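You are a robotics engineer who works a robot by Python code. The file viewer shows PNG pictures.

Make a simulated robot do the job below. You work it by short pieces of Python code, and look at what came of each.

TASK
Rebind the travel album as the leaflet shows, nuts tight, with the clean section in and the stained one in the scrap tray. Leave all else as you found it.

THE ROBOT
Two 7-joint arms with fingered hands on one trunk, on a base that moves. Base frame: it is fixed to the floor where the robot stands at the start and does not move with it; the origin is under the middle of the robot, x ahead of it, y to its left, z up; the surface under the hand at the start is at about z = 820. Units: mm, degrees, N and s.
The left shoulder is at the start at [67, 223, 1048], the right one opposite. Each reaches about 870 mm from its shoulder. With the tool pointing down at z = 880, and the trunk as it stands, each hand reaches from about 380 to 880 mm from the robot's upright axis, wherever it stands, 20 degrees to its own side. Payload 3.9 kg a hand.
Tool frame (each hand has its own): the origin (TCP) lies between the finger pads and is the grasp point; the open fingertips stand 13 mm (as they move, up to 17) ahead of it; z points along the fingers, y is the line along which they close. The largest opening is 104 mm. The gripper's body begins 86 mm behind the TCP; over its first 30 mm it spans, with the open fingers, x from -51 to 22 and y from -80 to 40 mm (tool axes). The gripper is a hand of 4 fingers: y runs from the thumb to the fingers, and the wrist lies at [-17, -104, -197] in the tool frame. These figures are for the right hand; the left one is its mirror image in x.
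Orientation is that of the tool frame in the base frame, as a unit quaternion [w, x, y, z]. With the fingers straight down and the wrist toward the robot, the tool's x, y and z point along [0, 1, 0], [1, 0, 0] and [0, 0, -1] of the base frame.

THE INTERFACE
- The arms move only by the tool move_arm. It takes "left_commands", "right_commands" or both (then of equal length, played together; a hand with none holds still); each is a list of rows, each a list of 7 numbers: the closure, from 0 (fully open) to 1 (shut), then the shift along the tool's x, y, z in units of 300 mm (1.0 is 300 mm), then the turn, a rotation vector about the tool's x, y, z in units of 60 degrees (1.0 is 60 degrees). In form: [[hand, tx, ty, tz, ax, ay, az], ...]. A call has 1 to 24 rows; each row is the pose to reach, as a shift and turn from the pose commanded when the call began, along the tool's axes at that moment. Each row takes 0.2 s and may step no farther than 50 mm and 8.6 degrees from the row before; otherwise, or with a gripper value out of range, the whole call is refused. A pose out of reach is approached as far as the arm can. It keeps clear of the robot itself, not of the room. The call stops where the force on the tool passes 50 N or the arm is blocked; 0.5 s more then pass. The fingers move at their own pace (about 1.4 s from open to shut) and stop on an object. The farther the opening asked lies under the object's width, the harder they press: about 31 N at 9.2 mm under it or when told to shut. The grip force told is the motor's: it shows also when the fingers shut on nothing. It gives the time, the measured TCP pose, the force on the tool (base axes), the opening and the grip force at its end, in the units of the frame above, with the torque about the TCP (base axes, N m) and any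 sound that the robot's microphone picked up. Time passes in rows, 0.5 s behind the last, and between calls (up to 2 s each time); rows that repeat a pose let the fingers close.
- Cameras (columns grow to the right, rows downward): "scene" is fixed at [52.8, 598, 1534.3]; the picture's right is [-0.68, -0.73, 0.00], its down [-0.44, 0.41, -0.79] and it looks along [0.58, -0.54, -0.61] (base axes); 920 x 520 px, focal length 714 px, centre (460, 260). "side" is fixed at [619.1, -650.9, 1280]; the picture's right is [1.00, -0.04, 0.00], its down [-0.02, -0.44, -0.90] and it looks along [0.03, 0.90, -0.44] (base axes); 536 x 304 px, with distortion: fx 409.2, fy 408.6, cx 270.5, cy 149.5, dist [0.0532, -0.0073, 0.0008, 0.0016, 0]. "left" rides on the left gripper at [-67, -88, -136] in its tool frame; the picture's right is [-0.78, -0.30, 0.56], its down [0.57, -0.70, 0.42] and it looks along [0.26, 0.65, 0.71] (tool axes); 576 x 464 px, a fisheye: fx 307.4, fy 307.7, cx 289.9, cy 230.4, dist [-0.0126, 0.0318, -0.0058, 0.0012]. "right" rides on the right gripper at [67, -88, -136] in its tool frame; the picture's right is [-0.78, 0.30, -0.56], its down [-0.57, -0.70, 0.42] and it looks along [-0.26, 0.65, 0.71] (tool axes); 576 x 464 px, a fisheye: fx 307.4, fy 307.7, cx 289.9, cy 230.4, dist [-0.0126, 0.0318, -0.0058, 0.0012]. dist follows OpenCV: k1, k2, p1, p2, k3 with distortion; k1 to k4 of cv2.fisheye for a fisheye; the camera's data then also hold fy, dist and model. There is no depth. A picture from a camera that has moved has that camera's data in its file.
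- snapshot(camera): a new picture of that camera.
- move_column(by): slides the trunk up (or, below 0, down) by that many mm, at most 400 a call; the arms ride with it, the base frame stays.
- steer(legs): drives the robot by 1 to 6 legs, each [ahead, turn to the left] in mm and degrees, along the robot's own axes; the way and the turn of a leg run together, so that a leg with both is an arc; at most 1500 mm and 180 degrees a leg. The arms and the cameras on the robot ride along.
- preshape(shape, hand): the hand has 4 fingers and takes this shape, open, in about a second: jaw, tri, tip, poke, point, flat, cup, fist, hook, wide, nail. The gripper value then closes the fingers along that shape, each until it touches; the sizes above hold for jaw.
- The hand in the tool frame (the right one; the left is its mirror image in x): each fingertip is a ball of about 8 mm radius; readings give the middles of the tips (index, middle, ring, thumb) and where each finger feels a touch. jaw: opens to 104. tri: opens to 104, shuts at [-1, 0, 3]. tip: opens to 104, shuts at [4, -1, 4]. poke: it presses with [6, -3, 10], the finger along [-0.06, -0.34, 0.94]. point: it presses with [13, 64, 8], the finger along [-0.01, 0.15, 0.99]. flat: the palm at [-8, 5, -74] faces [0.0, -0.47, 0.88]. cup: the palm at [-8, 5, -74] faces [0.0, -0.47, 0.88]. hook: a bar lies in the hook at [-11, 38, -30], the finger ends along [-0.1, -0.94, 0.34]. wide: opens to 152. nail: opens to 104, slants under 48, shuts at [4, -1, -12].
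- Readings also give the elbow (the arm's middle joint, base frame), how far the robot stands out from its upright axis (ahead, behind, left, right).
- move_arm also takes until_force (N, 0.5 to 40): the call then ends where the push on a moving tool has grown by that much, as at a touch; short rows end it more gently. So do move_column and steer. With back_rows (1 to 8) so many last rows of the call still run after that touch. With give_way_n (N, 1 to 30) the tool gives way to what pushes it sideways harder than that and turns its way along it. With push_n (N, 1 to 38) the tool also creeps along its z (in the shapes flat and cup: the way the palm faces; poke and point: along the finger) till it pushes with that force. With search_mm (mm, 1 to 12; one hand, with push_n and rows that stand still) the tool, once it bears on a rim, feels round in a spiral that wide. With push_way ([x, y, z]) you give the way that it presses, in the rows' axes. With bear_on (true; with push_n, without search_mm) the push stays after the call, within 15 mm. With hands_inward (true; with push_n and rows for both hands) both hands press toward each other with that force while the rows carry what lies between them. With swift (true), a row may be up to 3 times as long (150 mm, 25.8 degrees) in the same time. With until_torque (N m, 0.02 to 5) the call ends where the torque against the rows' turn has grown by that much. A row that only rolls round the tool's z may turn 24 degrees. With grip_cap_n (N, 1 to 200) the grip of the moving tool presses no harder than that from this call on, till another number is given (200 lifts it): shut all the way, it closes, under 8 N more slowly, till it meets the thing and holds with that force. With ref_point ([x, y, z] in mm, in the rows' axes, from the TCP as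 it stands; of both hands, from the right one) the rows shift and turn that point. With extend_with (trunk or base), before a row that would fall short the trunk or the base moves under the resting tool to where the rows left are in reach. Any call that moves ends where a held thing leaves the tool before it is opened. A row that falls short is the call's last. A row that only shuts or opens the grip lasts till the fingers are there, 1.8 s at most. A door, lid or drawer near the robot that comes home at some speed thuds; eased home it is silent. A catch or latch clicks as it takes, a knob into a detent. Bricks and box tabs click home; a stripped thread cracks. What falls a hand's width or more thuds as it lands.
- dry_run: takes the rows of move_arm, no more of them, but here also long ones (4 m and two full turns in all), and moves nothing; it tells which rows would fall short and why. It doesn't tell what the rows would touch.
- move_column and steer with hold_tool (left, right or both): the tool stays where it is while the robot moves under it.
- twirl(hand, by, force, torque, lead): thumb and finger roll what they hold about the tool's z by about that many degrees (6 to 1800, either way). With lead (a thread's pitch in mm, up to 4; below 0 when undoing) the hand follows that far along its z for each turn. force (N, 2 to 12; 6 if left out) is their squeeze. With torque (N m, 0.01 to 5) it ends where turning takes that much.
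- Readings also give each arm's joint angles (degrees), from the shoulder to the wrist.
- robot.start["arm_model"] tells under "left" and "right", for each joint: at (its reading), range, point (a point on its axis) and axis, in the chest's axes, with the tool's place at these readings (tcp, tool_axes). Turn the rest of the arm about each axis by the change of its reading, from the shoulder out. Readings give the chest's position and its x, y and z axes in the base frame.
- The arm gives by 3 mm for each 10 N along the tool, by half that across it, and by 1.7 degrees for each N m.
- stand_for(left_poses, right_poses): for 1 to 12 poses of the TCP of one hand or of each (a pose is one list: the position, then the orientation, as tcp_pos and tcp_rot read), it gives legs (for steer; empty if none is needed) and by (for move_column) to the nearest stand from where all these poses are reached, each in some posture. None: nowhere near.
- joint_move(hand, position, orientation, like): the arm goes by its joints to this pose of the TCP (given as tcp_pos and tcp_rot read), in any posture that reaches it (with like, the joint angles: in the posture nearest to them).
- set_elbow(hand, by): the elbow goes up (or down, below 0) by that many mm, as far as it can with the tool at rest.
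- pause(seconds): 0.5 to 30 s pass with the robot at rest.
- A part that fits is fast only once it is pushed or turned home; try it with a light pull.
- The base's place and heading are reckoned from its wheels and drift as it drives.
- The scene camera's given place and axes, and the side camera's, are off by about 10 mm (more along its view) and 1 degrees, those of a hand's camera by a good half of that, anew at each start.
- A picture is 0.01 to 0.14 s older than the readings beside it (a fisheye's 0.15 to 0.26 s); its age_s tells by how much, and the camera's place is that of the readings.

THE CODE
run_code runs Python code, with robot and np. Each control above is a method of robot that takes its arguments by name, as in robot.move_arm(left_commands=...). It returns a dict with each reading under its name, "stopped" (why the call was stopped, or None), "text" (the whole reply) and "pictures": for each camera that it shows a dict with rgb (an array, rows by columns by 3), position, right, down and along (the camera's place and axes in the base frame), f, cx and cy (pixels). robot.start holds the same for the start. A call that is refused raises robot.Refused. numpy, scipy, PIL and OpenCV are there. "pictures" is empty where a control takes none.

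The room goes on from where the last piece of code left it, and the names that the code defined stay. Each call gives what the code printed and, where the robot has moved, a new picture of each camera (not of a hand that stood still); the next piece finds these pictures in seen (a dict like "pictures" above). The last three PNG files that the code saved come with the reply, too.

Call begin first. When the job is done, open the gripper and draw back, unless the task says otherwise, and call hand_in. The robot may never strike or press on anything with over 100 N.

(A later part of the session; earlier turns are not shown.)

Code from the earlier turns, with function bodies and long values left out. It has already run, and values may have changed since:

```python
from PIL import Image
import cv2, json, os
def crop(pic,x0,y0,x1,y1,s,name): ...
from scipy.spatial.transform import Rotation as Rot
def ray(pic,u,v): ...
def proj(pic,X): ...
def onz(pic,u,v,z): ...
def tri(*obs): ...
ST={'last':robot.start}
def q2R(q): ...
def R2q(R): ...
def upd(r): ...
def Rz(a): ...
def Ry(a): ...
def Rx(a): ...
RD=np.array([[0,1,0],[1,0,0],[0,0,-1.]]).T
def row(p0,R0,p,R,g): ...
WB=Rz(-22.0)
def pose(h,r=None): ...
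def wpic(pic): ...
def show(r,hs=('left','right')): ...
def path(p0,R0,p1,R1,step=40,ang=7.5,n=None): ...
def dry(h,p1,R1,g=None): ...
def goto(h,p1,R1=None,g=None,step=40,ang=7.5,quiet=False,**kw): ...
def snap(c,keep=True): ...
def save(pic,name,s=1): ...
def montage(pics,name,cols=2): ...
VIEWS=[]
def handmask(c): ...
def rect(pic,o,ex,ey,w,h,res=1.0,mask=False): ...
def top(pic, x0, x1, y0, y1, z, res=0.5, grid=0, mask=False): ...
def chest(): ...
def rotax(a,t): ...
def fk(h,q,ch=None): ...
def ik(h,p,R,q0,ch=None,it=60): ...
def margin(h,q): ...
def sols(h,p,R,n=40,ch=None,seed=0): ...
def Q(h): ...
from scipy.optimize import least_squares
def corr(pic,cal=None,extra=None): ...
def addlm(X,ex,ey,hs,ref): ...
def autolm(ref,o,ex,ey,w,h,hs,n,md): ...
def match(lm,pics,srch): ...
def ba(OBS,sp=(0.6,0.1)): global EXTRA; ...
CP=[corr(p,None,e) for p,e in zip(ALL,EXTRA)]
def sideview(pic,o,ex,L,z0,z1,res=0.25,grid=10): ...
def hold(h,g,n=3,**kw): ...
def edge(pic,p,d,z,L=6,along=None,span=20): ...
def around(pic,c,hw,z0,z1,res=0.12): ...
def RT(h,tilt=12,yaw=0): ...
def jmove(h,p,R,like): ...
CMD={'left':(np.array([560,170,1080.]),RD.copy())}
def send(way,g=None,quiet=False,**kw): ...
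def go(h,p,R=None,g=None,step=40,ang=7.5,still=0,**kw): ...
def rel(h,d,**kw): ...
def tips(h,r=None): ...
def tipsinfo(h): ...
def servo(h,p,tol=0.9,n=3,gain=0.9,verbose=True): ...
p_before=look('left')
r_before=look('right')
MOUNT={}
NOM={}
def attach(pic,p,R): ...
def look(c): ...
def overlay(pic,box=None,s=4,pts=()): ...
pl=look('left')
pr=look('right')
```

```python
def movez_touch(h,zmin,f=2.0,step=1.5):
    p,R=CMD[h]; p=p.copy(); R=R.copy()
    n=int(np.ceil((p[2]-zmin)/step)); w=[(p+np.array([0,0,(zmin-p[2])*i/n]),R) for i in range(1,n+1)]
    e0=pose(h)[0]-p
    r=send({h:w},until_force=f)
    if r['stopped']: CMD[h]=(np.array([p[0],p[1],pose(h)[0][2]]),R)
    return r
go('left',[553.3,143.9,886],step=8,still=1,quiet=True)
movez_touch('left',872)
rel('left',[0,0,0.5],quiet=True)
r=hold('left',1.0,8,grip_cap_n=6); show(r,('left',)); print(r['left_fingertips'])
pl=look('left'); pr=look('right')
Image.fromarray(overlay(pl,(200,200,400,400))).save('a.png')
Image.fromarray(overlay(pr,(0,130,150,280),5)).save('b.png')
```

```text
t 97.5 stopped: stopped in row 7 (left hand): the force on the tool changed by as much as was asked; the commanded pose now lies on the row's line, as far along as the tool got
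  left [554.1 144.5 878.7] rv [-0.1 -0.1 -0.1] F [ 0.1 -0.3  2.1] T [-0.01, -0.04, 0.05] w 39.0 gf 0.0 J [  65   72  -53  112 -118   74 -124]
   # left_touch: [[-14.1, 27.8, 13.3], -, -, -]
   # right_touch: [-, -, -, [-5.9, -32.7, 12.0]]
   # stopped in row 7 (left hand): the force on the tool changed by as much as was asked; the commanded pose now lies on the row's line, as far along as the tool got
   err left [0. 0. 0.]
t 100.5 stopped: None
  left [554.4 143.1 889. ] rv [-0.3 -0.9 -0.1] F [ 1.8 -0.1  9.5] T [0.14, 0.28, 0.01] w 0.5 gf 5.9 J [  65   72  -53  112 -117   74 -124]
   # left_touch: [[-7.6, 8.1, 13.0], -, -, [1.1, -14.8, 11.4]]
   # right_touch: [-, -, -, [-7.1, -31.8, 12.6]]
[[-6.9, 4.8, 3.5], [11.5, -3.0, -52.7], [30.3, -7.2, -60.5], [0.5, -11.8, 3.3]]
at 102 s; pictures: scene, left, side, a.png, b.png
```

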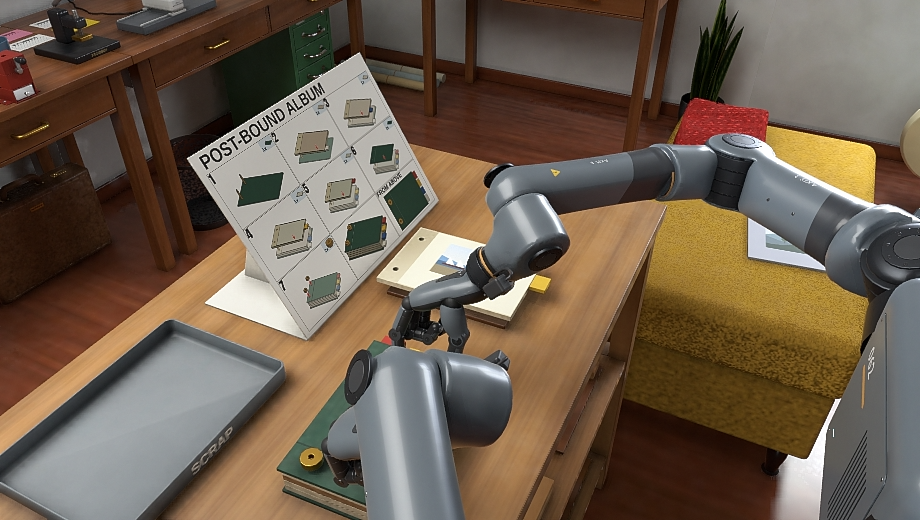

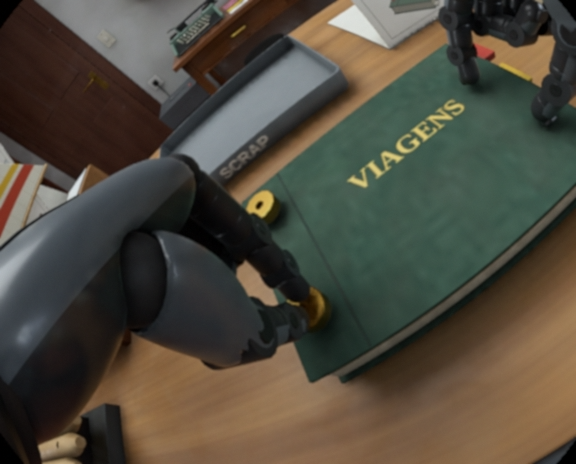

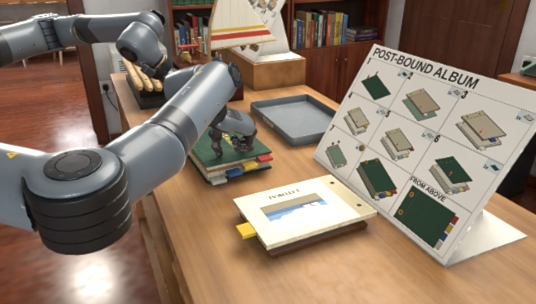

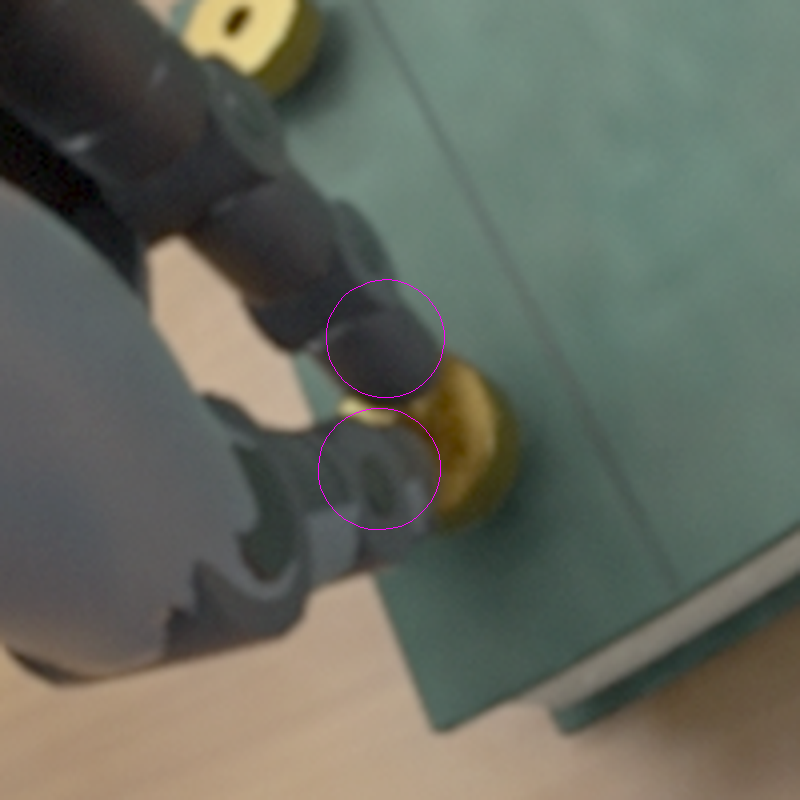

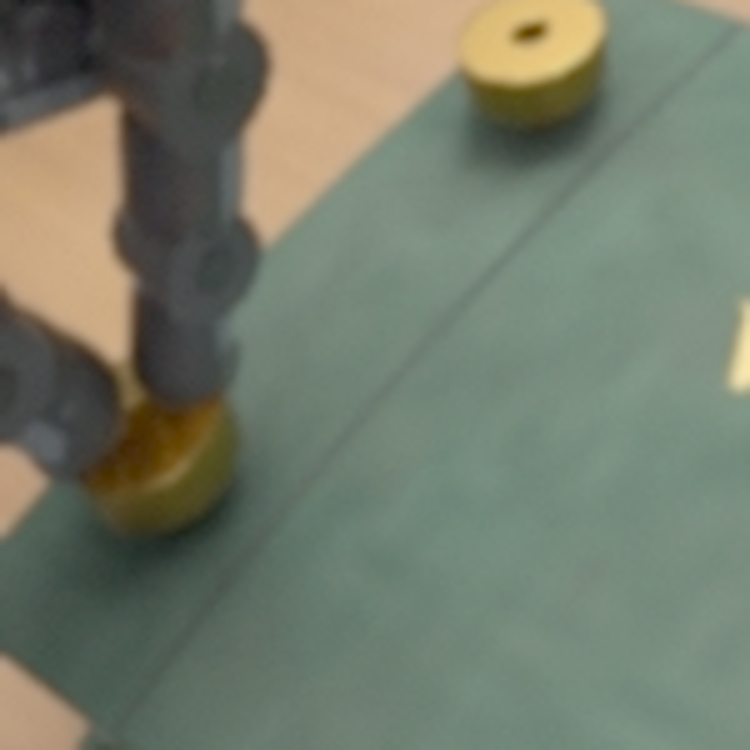

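```python
CMD['left']=(pose('left')[0],RD.copy()) if False else CMD['left']
rel('left',[0,0,20],g=1.0,quiet=True)
go('left',[630,140,925],g=0.745,still=4)
ims=[]
def fingerside(h,other):
    pic=look(other); p,R=pose(h); s=1 if h=='right' else -1
    im=rect(pic,p+R@np.array([4*s,-45,-50]),R[:,1],R[:,2],600,500,0.15).copy()
    im=(255*(im/255.)**0.55).astype(np.uint8)
    for z in range(-40,21,10):
        for y in range(-40,41,10): cv2.circle(im,(int((y+45)/0.15),int((z+50)/0.15)),2 if (y==0 or z==0) else 1,(255,0,255),-1)
    for t in np.array(ST['last'][h+'_fingertips'])[[0,3]]: cv2.circle(im,(int((t[1]+45)/0.15),int((t[2]+50)/0.15)),int(8/0.15),(255,255,0),1)
    return im
ims.append(fingerside('left','right')); print(ST['last']['left_fingertips'])
r=upd(robot.preshape(shape='nail',hand='left')); print(r['left_grip_width'])
for g in (0.55,0.65,0.745):
    r=hold('left',g,5); print(g,r['left_grip_width'],r['left_fingertips']); ims.append(fingerside('left','right'))
montage(ims,'a.png',2)
```

```text
t 105.8 stopped: stopped in row 1 (left hand): the held thing left the tool; the commanded pose is now the measured one
  left [551.7 142.9 898.6] rv [-0.  -0.2 -0.1] F [ 1.  -2.3 -0.8] T [-0.03, -0.02, 0.04] w 0.1 gf 5.7 J [  66   72  -52  112 -116   76 -124]
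   # stopped in row 1 (left hand): the held thing left the tool; the commanded pose is now the measured one
   err left [0. 0. 0.]
t 107.6 stopped: None
  left [629.9 140.2 928. ] rv [-0.  -0.2 -0.1] F [0.4 0.  0.1] T [-0.02, 0.01, 0.03] w 24.5 gf 0.0 J [  72   62  -53   93 -115   76 -135]
   err left [-0.1  0.2  3. ]
[[-8.7, 20.1, 4.1], [11.1, -3.0, -46.0], [30.2, -7.0, -54.4], [-0.4, -22.4, 2.6]]
97.0
0.55 45.3 [[-10.9, 29.9, -11.1], [10.9, -3.7, -46.1], [30.2, -7.0, -54.4], [1.0, -31.8, -12.8]]
0.65 36.4 [[-8.8, 24.9, -11.7], [10.3, -3.2, -46.2], [30.2, -7.0, -54.4], [-0.3, -27.0, -12.6]]
0.745 27.0 [[-8.4, 20.0, -11.3], [11.5, -4.4, -45.5], [30.2, -7.0, -54.4], [-1.4, -22.0, -13.3]]
at 119 s; pictures: scene, left, side, a.png
```

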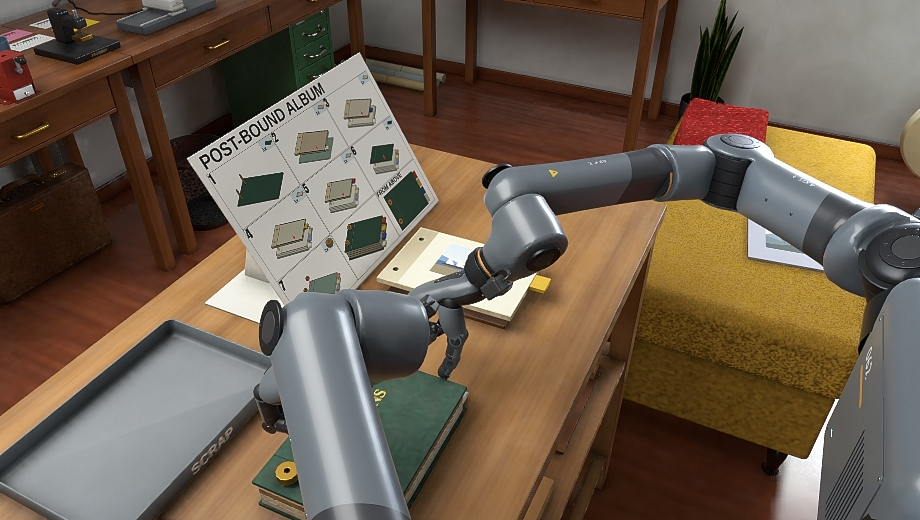

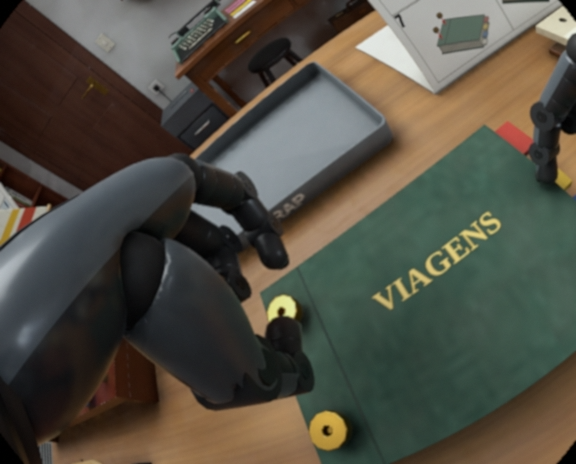

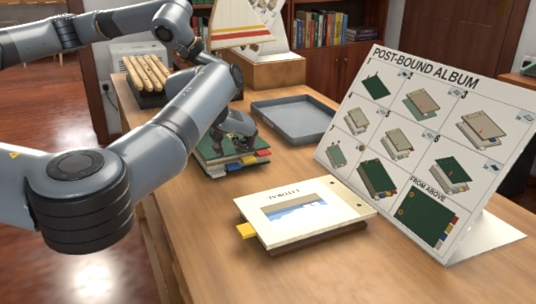

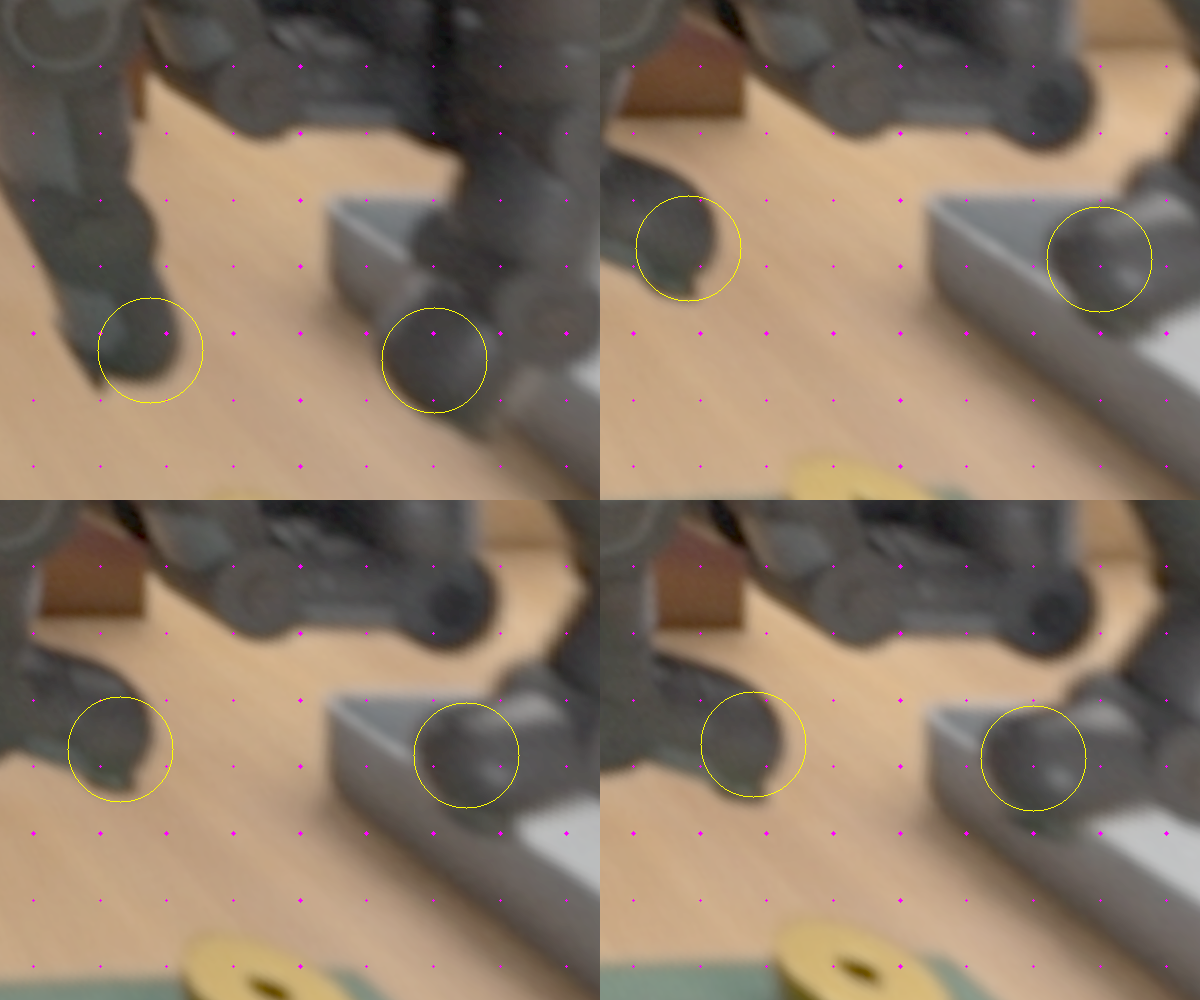

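```python
show(ST['last'],('right',))
CMD['right']=(pose('right')[0],RT('right',20))
rel('right',[0,0,30],step=15)
go('right',[560,-60,960],RD,still=2)
go('left',[580,230,960],RD,still=2)
pl=look('left'); pr=look('right')
montage([top(pl,480,720,-100,240,866,0.4,20),top(pr,480,720,-100,240,866,0.4,20)],'a.png')
```

```text
t 117.9 stopped: None
  right [596.3 -45.2 878.5] rv [19.9  0.2  0.3] F [ 0.2 -3.   9.4] T [0.06, 0.36, 0.06] w 41.5 gf 0.1 J [  66   60  -56  100 -114   60 -117]
t 122.5 stopped: None
  right [596.6 -43.  900. ] rv [19.7 -0.   0.2] F [ 0.6 -0.6  0.4] T [-0.03, -0.01, -0.02] w 41.9 gf 0.2 J [  68   61  -55  100 -112   62 -117]
   err right [ 0.3  2.1 -8.5]
t 123.7 stopped: None
  right [561.3 -59.3 954. ] rv [ 0.2 -0.1  0. ] F [ 0.4 -0.3  0.6] T [-0.0, 0.02, -0.03] w 41.8 gf 0.1 J [  82   59  -58  104 -114   84 -119]
   err right [ 1.3  0.7 -6. ]
t 125.1 stopped: None
  left [582.  233.7 960.5] rv [-0.2  0.  -0.2] F [-0.3 -0.1  0.2] T [-0.01, 0.02, 0.04] w 27.0 gf 0.1 J [  65   82  -46  103 -103   73 -142]
   err left [2.  3.7 0.5]
at 125 s; pictures: scene, right, left, side, a.png
```

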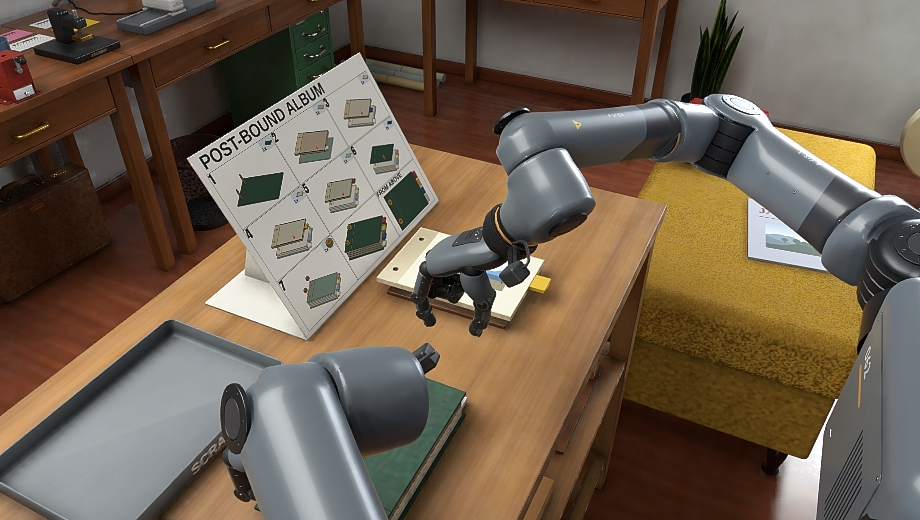

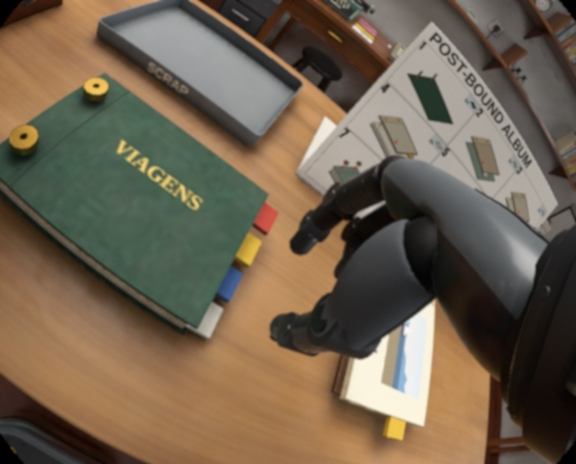

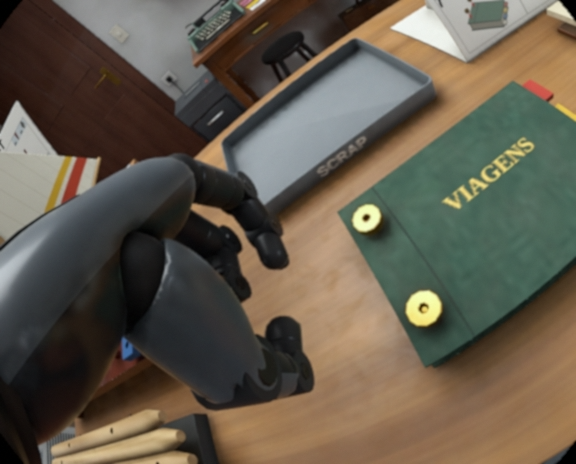

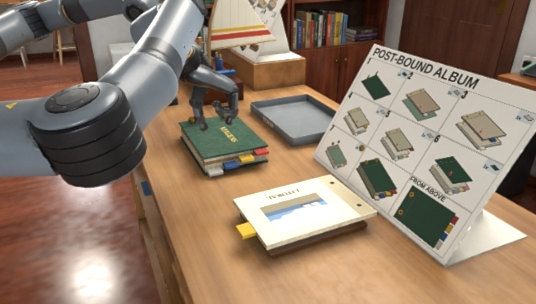

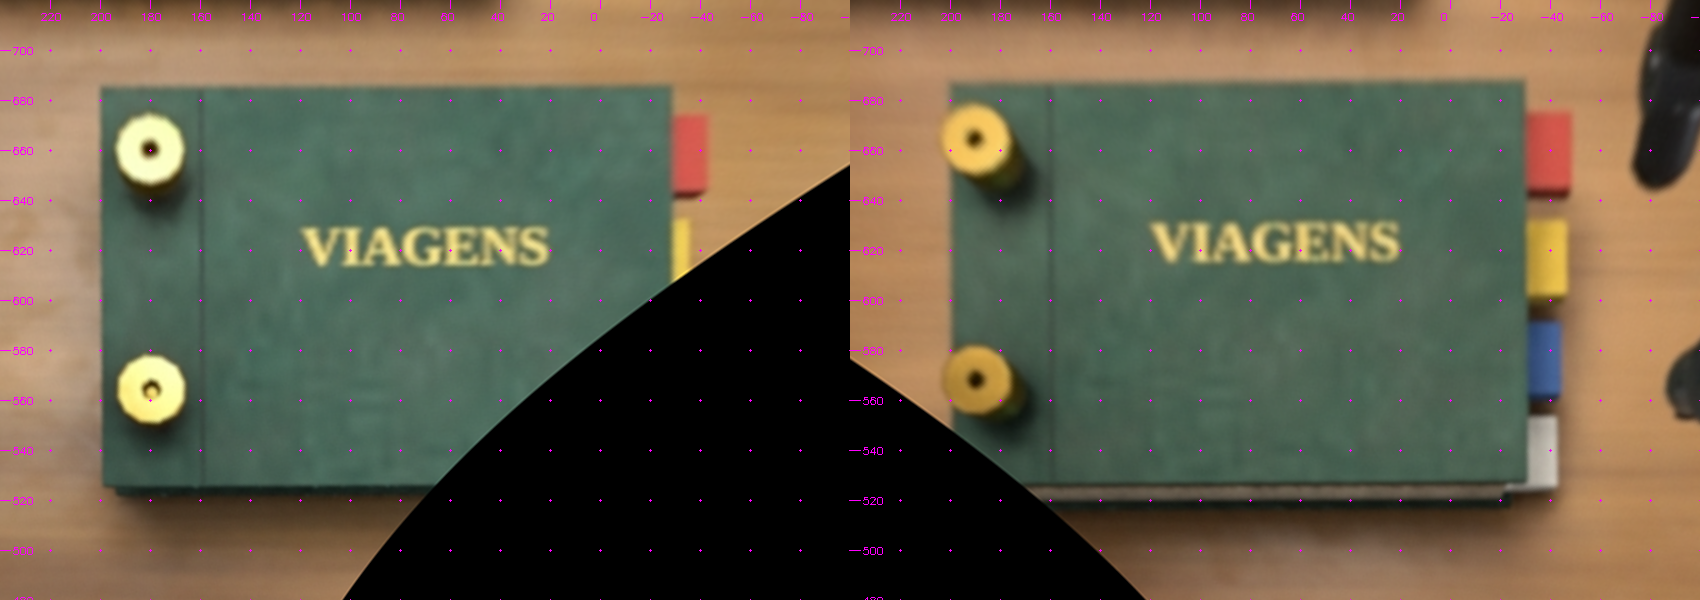

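```python
def resync(h,p,R):
    r=upd(robot.joint_move(hand=h,position=[float(x) for x in WB.T@np.array(p,float)],orientation=R2q(WB.T@R),like=[float(x) for x in Q(h)])); CMD[h]=(np.array(p,float),R.copy()); show(r,(h,)); print('   err',pose(h)[0]-CMD[h][0]); return r
resync('right',[580,-60,950],RT('right',20))
resync('left',[563,188,920],RD)
def circ(pic,c,z,r0=13,thr=None,show_=None):
    """centre of a bright or dark round top face near c, by fitting radial edges"""
    c=np.array(c[:2],float)
    for it in range(4):
        th=np.linspace(0,2*np.pi,48,endpoint=False); rr=np.arange(r0*0.55,r0*1.45,0.1)
        X=np.stack([c[0]+np.outer(np.cos(th),rr),c[1]+np.outer(np.sin(th),rr),np.full((48,len(rr)),z)],-1)
        uv=proj(pic,X.reshape(-1,3)).reshape(48,-1,2).astype(np.float32)
        g=cv2.remap(pic['rgb'].astype(np.float32),uv[...,0],uv[...,1],cv2.INTER_CUBIC); g=g[...,0]
        d=np.gradient(cv2.GaussianBlur(g,(0,0),sigmaX=3,sigmaY=0.01),axis=1)*(-1 if r0>8 else 1)
        k=d.argmax(1); pts=X[np.arange(48),k,:2]; w=d.max(1).clip(0); w=np.sqrt(w/w.max())
        s=least_squares(lambda x:w*(np.linalg.norm(pts-x[:2],axis=1)-x[2]),[*c,r0],loss='cauchy',f_scale=0.3); c=s.x[:2]
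    return np.round(s.x,2)
hold('left',0.63,4)
pl=look('left'); print(pl['tcp'][0],pl['tips'].tolist())
print(circ(pl,(561,181),879.5),circ(pl,(651,181),879.5))
montage([top(pl,535,685,145,220,879.5,0.2,10),top(pl,535,685,145,220,866,0.2,10)],'a.png')
```

```text
t 126.2 stopped: None
  right [580.3 -60.3 949.5] rv [19.9  0.1  0. ] F [-0.2 -0.  -0.7] T [-0.01, 0.03, -0.03] w 41.8 gf 0.1 J [  68   65  -49  103 -107   67 -119]
   err [ 0.3 -0.3 -0.5]
t 127.2 stopped: None
  left [563.7 189.  920.8] rv [ 0.3  0.  -0.1] F [-0.9 -0.6  0.1] T [-0.03, -0.01, -0.02] w 27.0 gf 0.1 J [  60   76  -43  109 -112   76 -134]
   err [0.7 1.  0.8]
[563.4 188.1 919.9] [[-9.5, 25.5, -11.5], [11.5, -4.4, -45.5], [30.2, -7.0, -54.4], [-0.9, -28.6, -13.0]]
[561.1 177.5  12.5] [651.5 178.3  12.8]
at 129 s; pictures: scene, right, left, side, a.png
```

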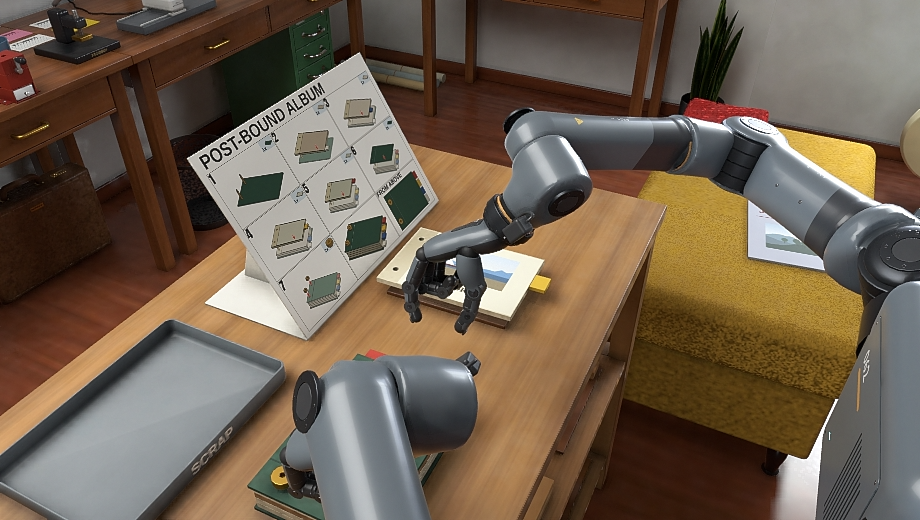

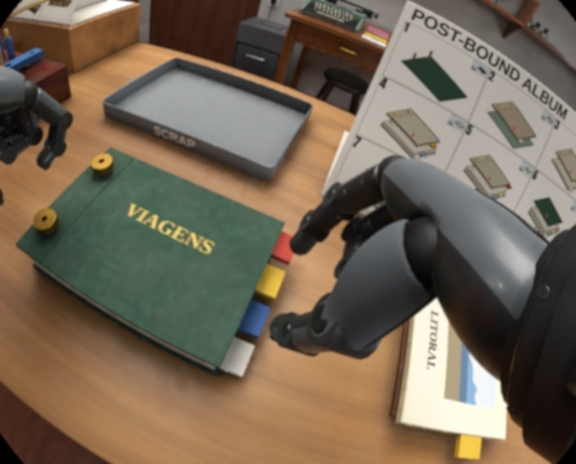

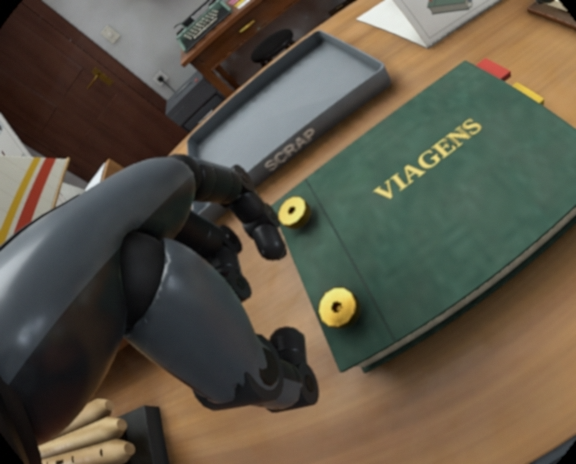

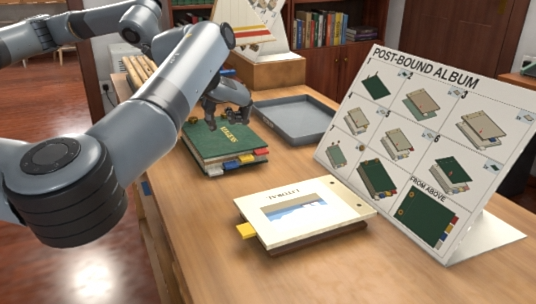

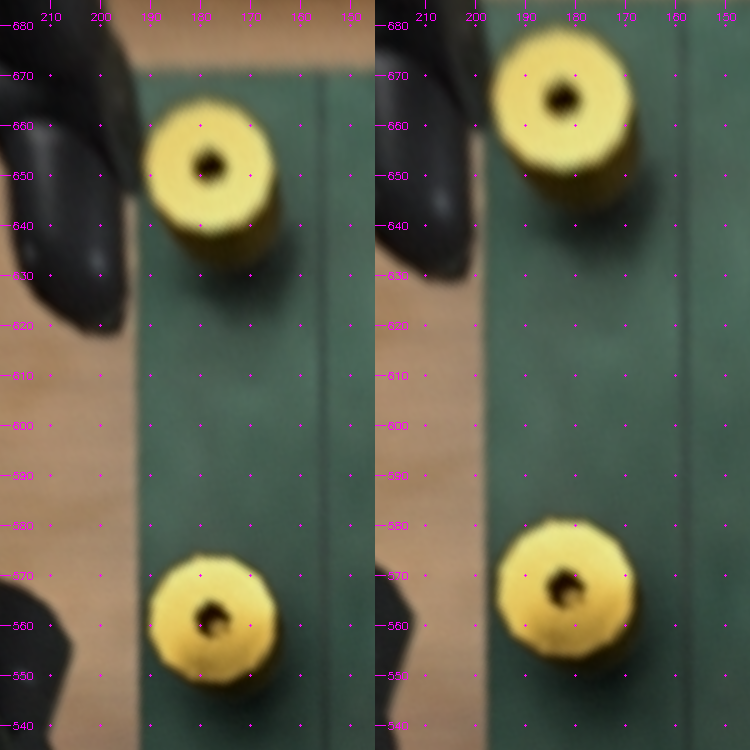

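```python
go('left',[562.6,181.6,885],step=15,quiet=True)
go('left',[562.6,181.6,869],step=5,still=2)
pl=look('left'); print(pl['tcp'][0], 'nut-tool',circ(pl,(561,177.5),879.5)[:2]-pl['tcp'][0][:2])
movez_touch('left',855)
pl=look('left'); pr=look('right')
montage([overlay(pl,(200,200,400,400)),overlay(pr,(0,120,200,320))],'a.png')
```

```text
t 131.3 stopped: None
  left [562.4 181.2 867.2] rv [ 0.2  0.1 -0.1] F [ 1.1 -0.5  0.9] T [0.02, 0.01, 0.0] w 38.8 gf 0.1 J [  58   75  -46  110 -117   72 -130]
   err left [-0.2 -0.4 -1.8]
[562.1 181.5 868.1] nut-tool [-2.4 -4. ]
t 134.0 stopped: stopped in row 10 (left hand): the force on the tool changed by as much as was asked; the commanded pose now lies on the row's line, as far along as the tool got
  left [563.  180.8 860.7] rv [ 0.  -0.3  0. ] F [-0.4  0.1  1.6] T [0.01, -0.01, 0.0] w 39.6 gf 0.1 J [  57   75  -47  110 -118   71 -130]
   # left_touch: [[-10.9, 22.6, -3.8], -, -, -]
   # stopped in row 10 (left hand): the force on the tool changed by as much as was asked; the commanded pose now lies on the row's line, as far along as the tool got
   err left [0. 0. 0.]
at 134 s; pictures: scene, left, side, a.png
```

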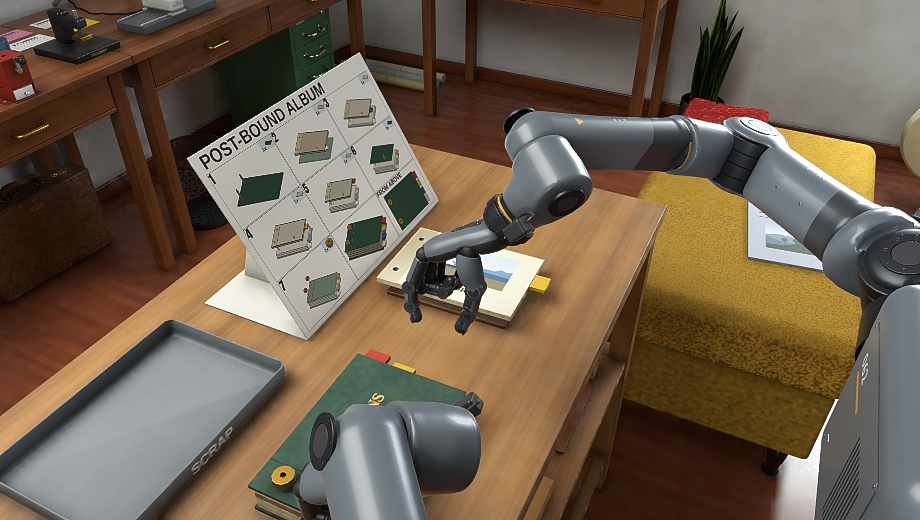

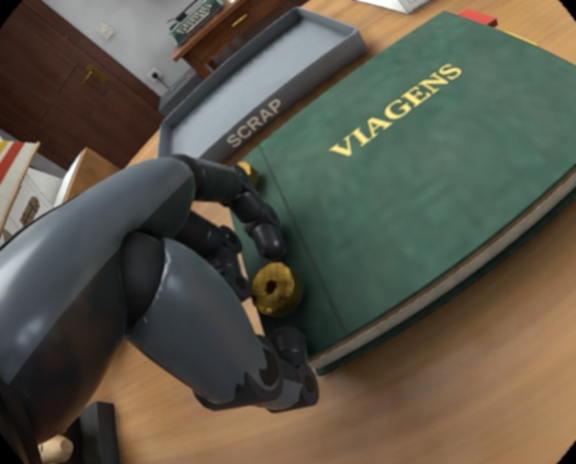

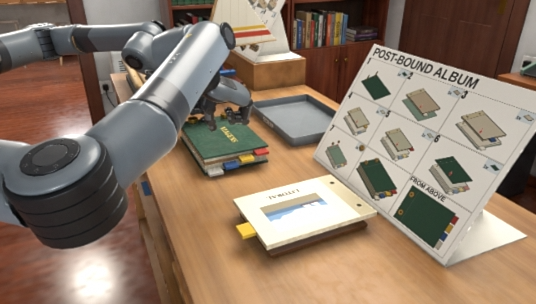

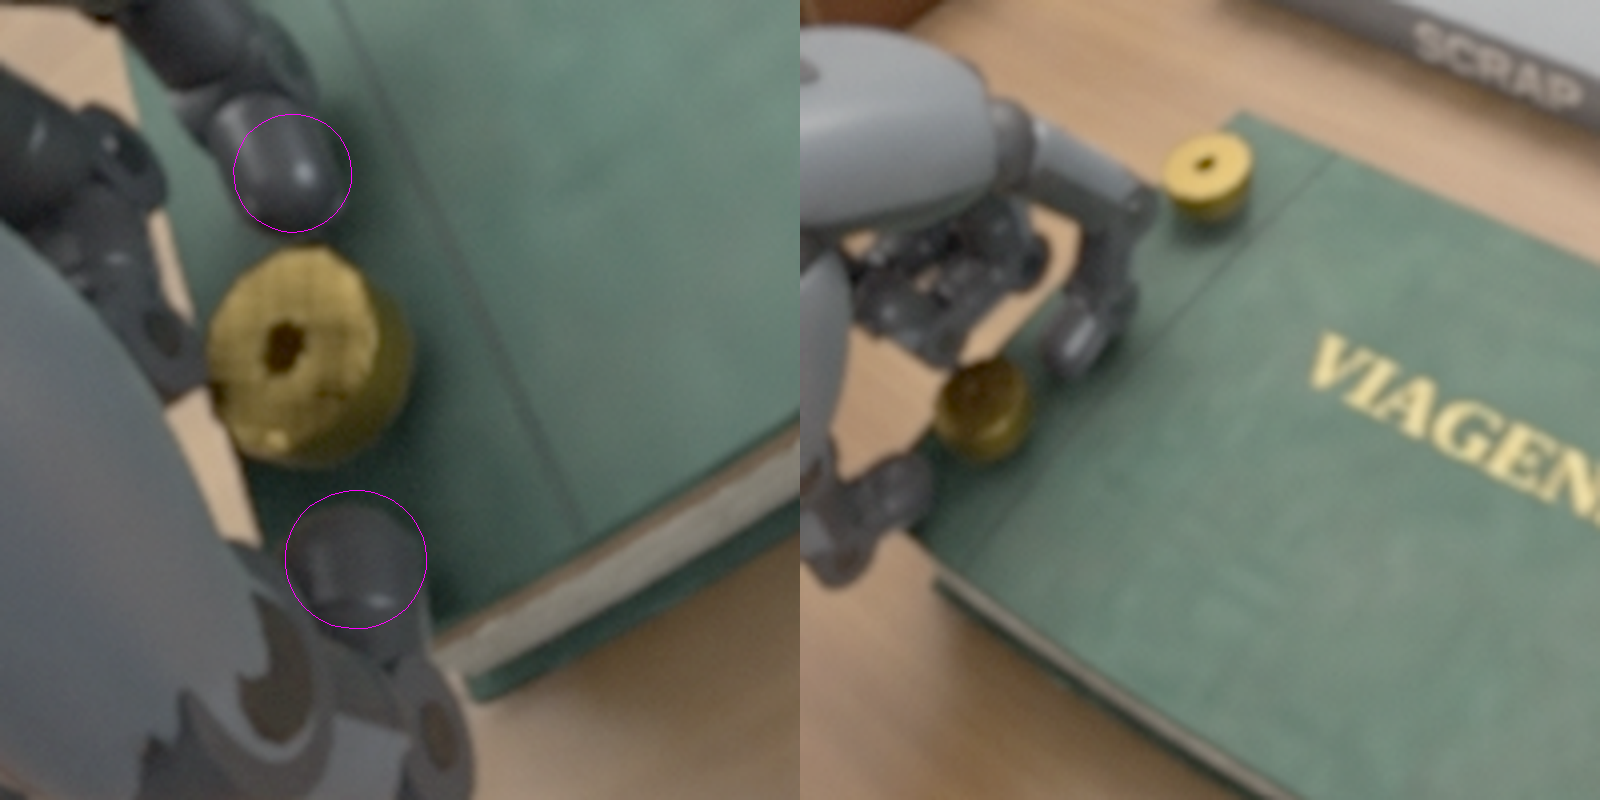

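```python
r=hold('left',1.0,6,grip_cap_n=5,push_n=2); show(r,('left',)); print(r['left_fingertips'])
pl=look('left'); pr=look('right')
montage([overlay(pl,(200,200,400,400)),overlay(pr,(0,120,200,320))],'a.png')
```

```text
t 135.7 stopped: None
  left [563.1 180.9 861.6] rv [-0.1 -0.1 -0.1] F [-1.3 -0.2  5.5] T [-0.19, 0.1, -0.02] w 15.0 gf 0.0 J [  57   75  -47  110 -117   71 -130]
[[-7.7, 13.3, -10.5], [11.5, -4.4, -45.5], [30.2, -7.0, -54.4], [-0.3, -18.1, -13.9]]
at 136 s; pictures: scene, left, side, a.png
```

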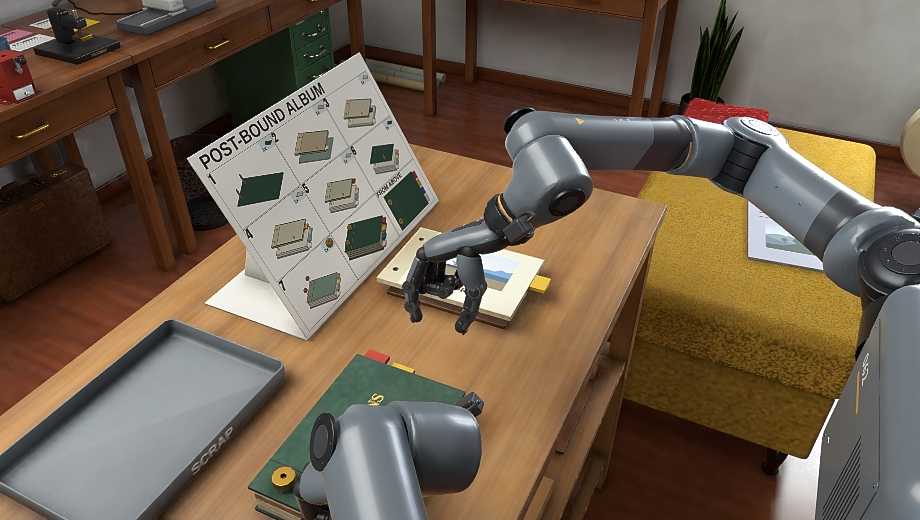

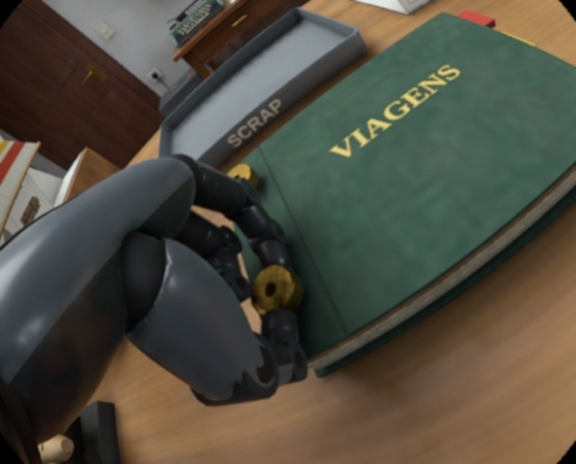

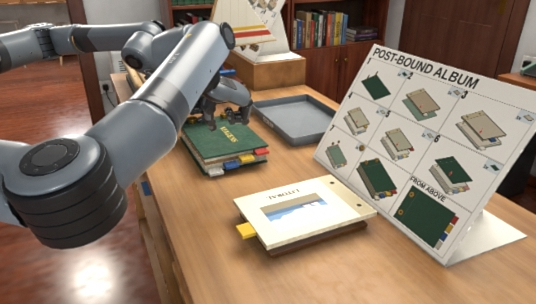

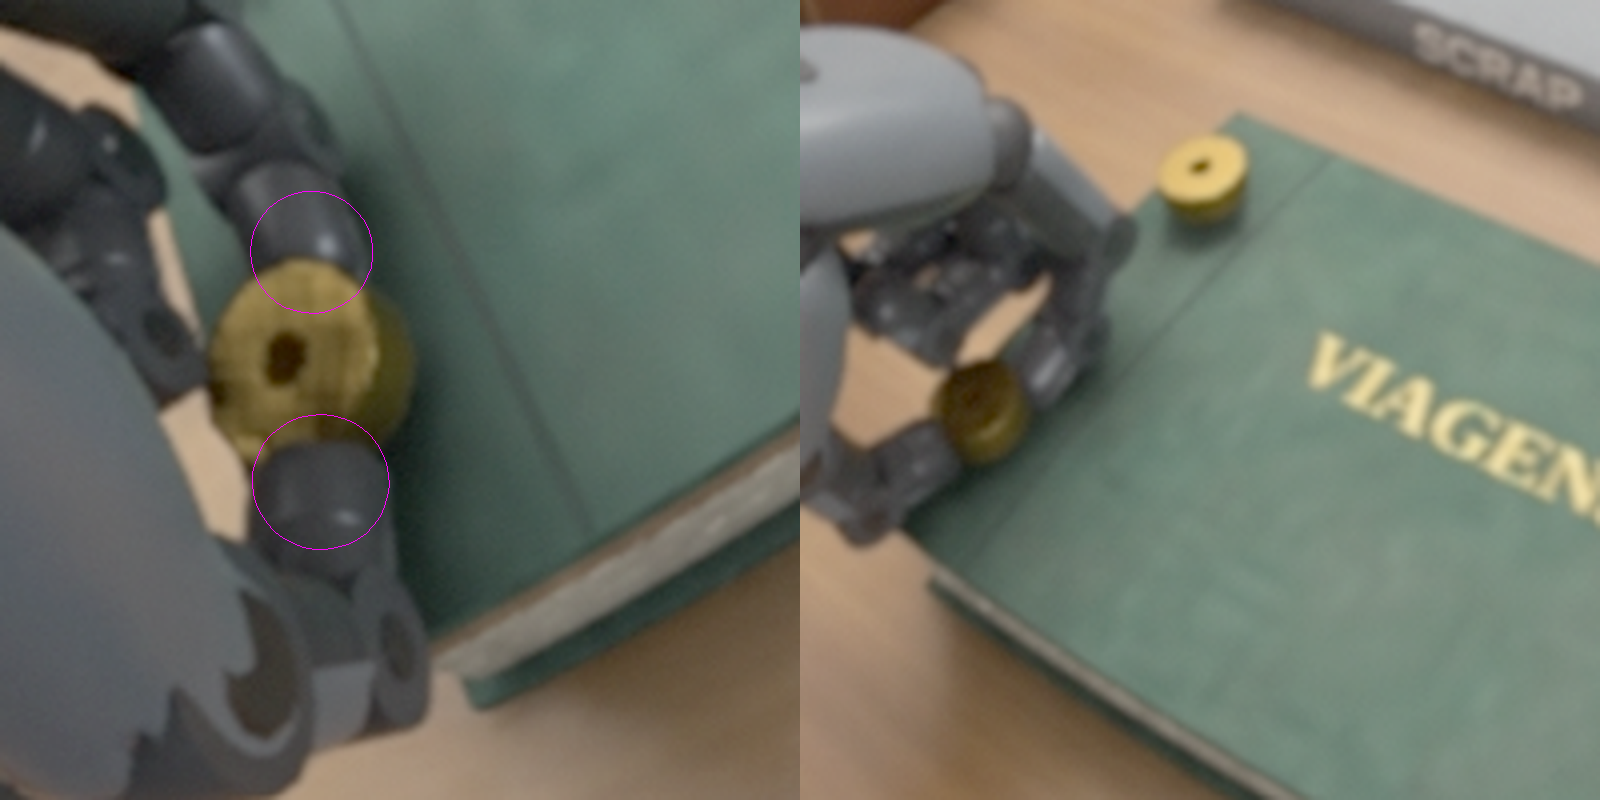

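```python
for i in range(4):
    r=upd(robot.pause(seconds=0.5)); show(r,('left',)); print(r['left_fingertips'])
pl=look('left'); pr=look('right')
montage([overlay(pl,(200,200,400,400)),overlay(pr,(0,180,100,280),8)],'a.png')
```

```text
t 136.7 stopped: None
  left [562.  181.5 860.9] rv [-0.  -0.2  0. ] F [-0.8  0.4  1.5] T [0.01, 0.03, 0.02] w 16.3 gf 2.7 J [  57   75  -47  110 -118   71 -130]
   # left_touch: [[-7.8, 11.2, -12.4], -, -, [-0.4, -11.8, -13.2]]
[[-7.3, 13.4, -12.4], [11.0, -3.0, -50.4], [30.2, -6.5, -59.5], [-0.7, -16.7, -14.8]]
t 137.2 stopped: None
  left [562.3 181.1 861. ] rv [-0.1 -0.3 -0.1] F [0.5 0.4 1.2] T [0.03, 0.05, -0.04] w 16.2 gf 2.5 J [  57   75  -47  110 -118   71 -130]
   # left_touch: [[-8.0, 10.7, -12.5], -, -, -]
[[-7.3, 13.4, -12.4], [10.9, -2.9, -53.0], [30.1, -5.5, -59.8], [-0.7, -16.7, -14.8]]
t 137.8 stopped: None
  left [562.4 181.1 860.9] rv [-0.1 -0.3 -0.1] F [-0.8 -2.   4.7] T [-0.05, 0.01, -0.02] w 16.1 gf 2.9 J [  57   75  -47  110 -117   71 -130]
[[-7.3, 13.4, -12.4], [10.2, -3.3, -51.8], [30.1, -5.5, -59.8], [-0.7, -16.7, -14.8]]
t 138.4 stopped: None
  left [562.4 181.  860.9] rv [-0.1 -0.3 -0.1] F [ 1.1 -0.7  5.2] T [-0.04, 0.01, -0.03] w 16.1 gf 3.0 J [  57   75  -47  110 -117   71 -130]
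[[-7.3, 13.4, -12.4], [10.2, -3.3, -51.8], [30.1, -5.5, -59.8], [-0.7, -16.7, -14.8]]
at 138 s; pictures: scene, side, a.png
```

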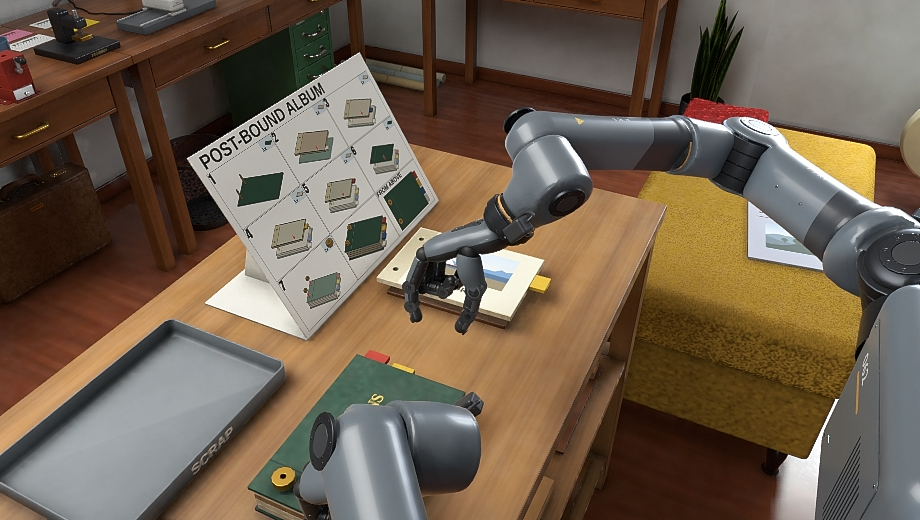

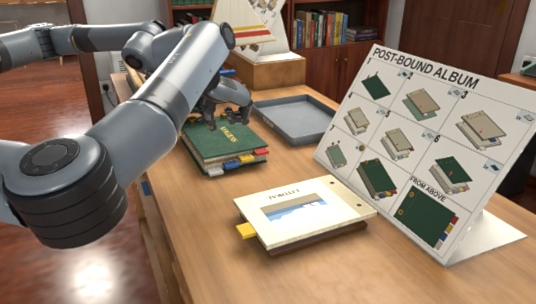

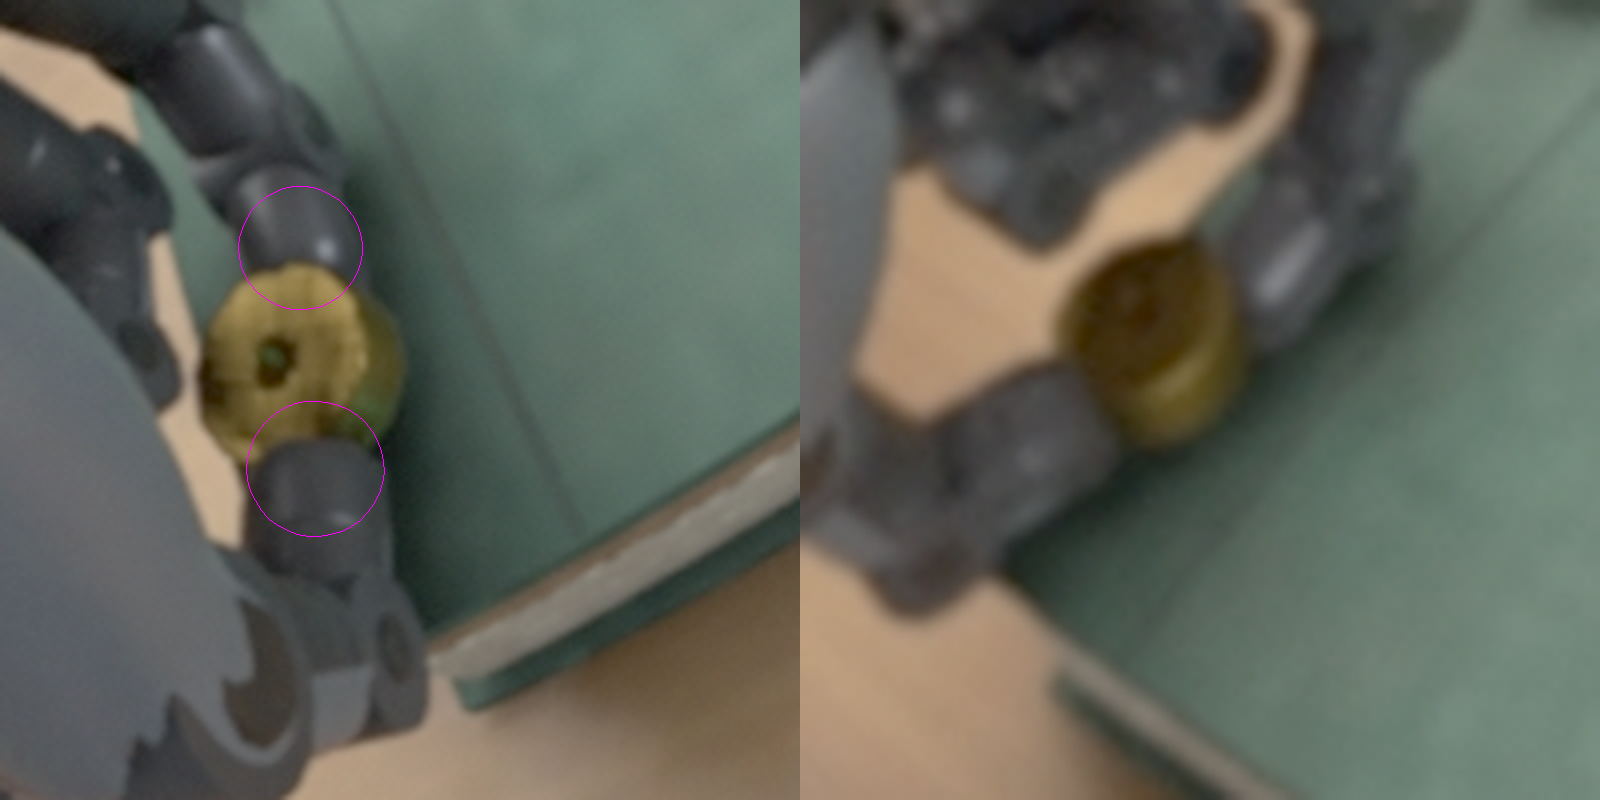

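```python
p_before=look('left'); r_before=look('right')
r=upd(robot.twirl(hand='left',by=-180,force=6)); show(r,('left',)); print(r['left_fingertips'])
p_after=look('left'); r_after=look('right')
montage([overlay(p_before,(200,200,400,400)),overlay(r_before,(0,180,100,280),8),overlay(p_after,(200,200,400,400)),overlay(r_after,(0,180,100,280),8)],'a.png')
```

```text
t 147.3 stopped: None
  left [563.4 178.1 862.9] rv [  0.4   0.1 179.9] F [0.3 0.3 0.4] T [0.05, 0.04, 0.02] w 23.5 gf 0.0 J [ 90  43 -96  49 -56 114  22]
   # left_touch: [-, -, -, [-2.3, -14.0, -13.5]]
   # fingers rolled: -180.0
   # strokes: 2
[[-9.0, 17.5, -11.8], [11.4, -4.1, -50.4], [30.0, -5.7, -57.7], [0.5, -20.8, -13.1]]
at 147 s; pictures: scene, left, side, a.png
```

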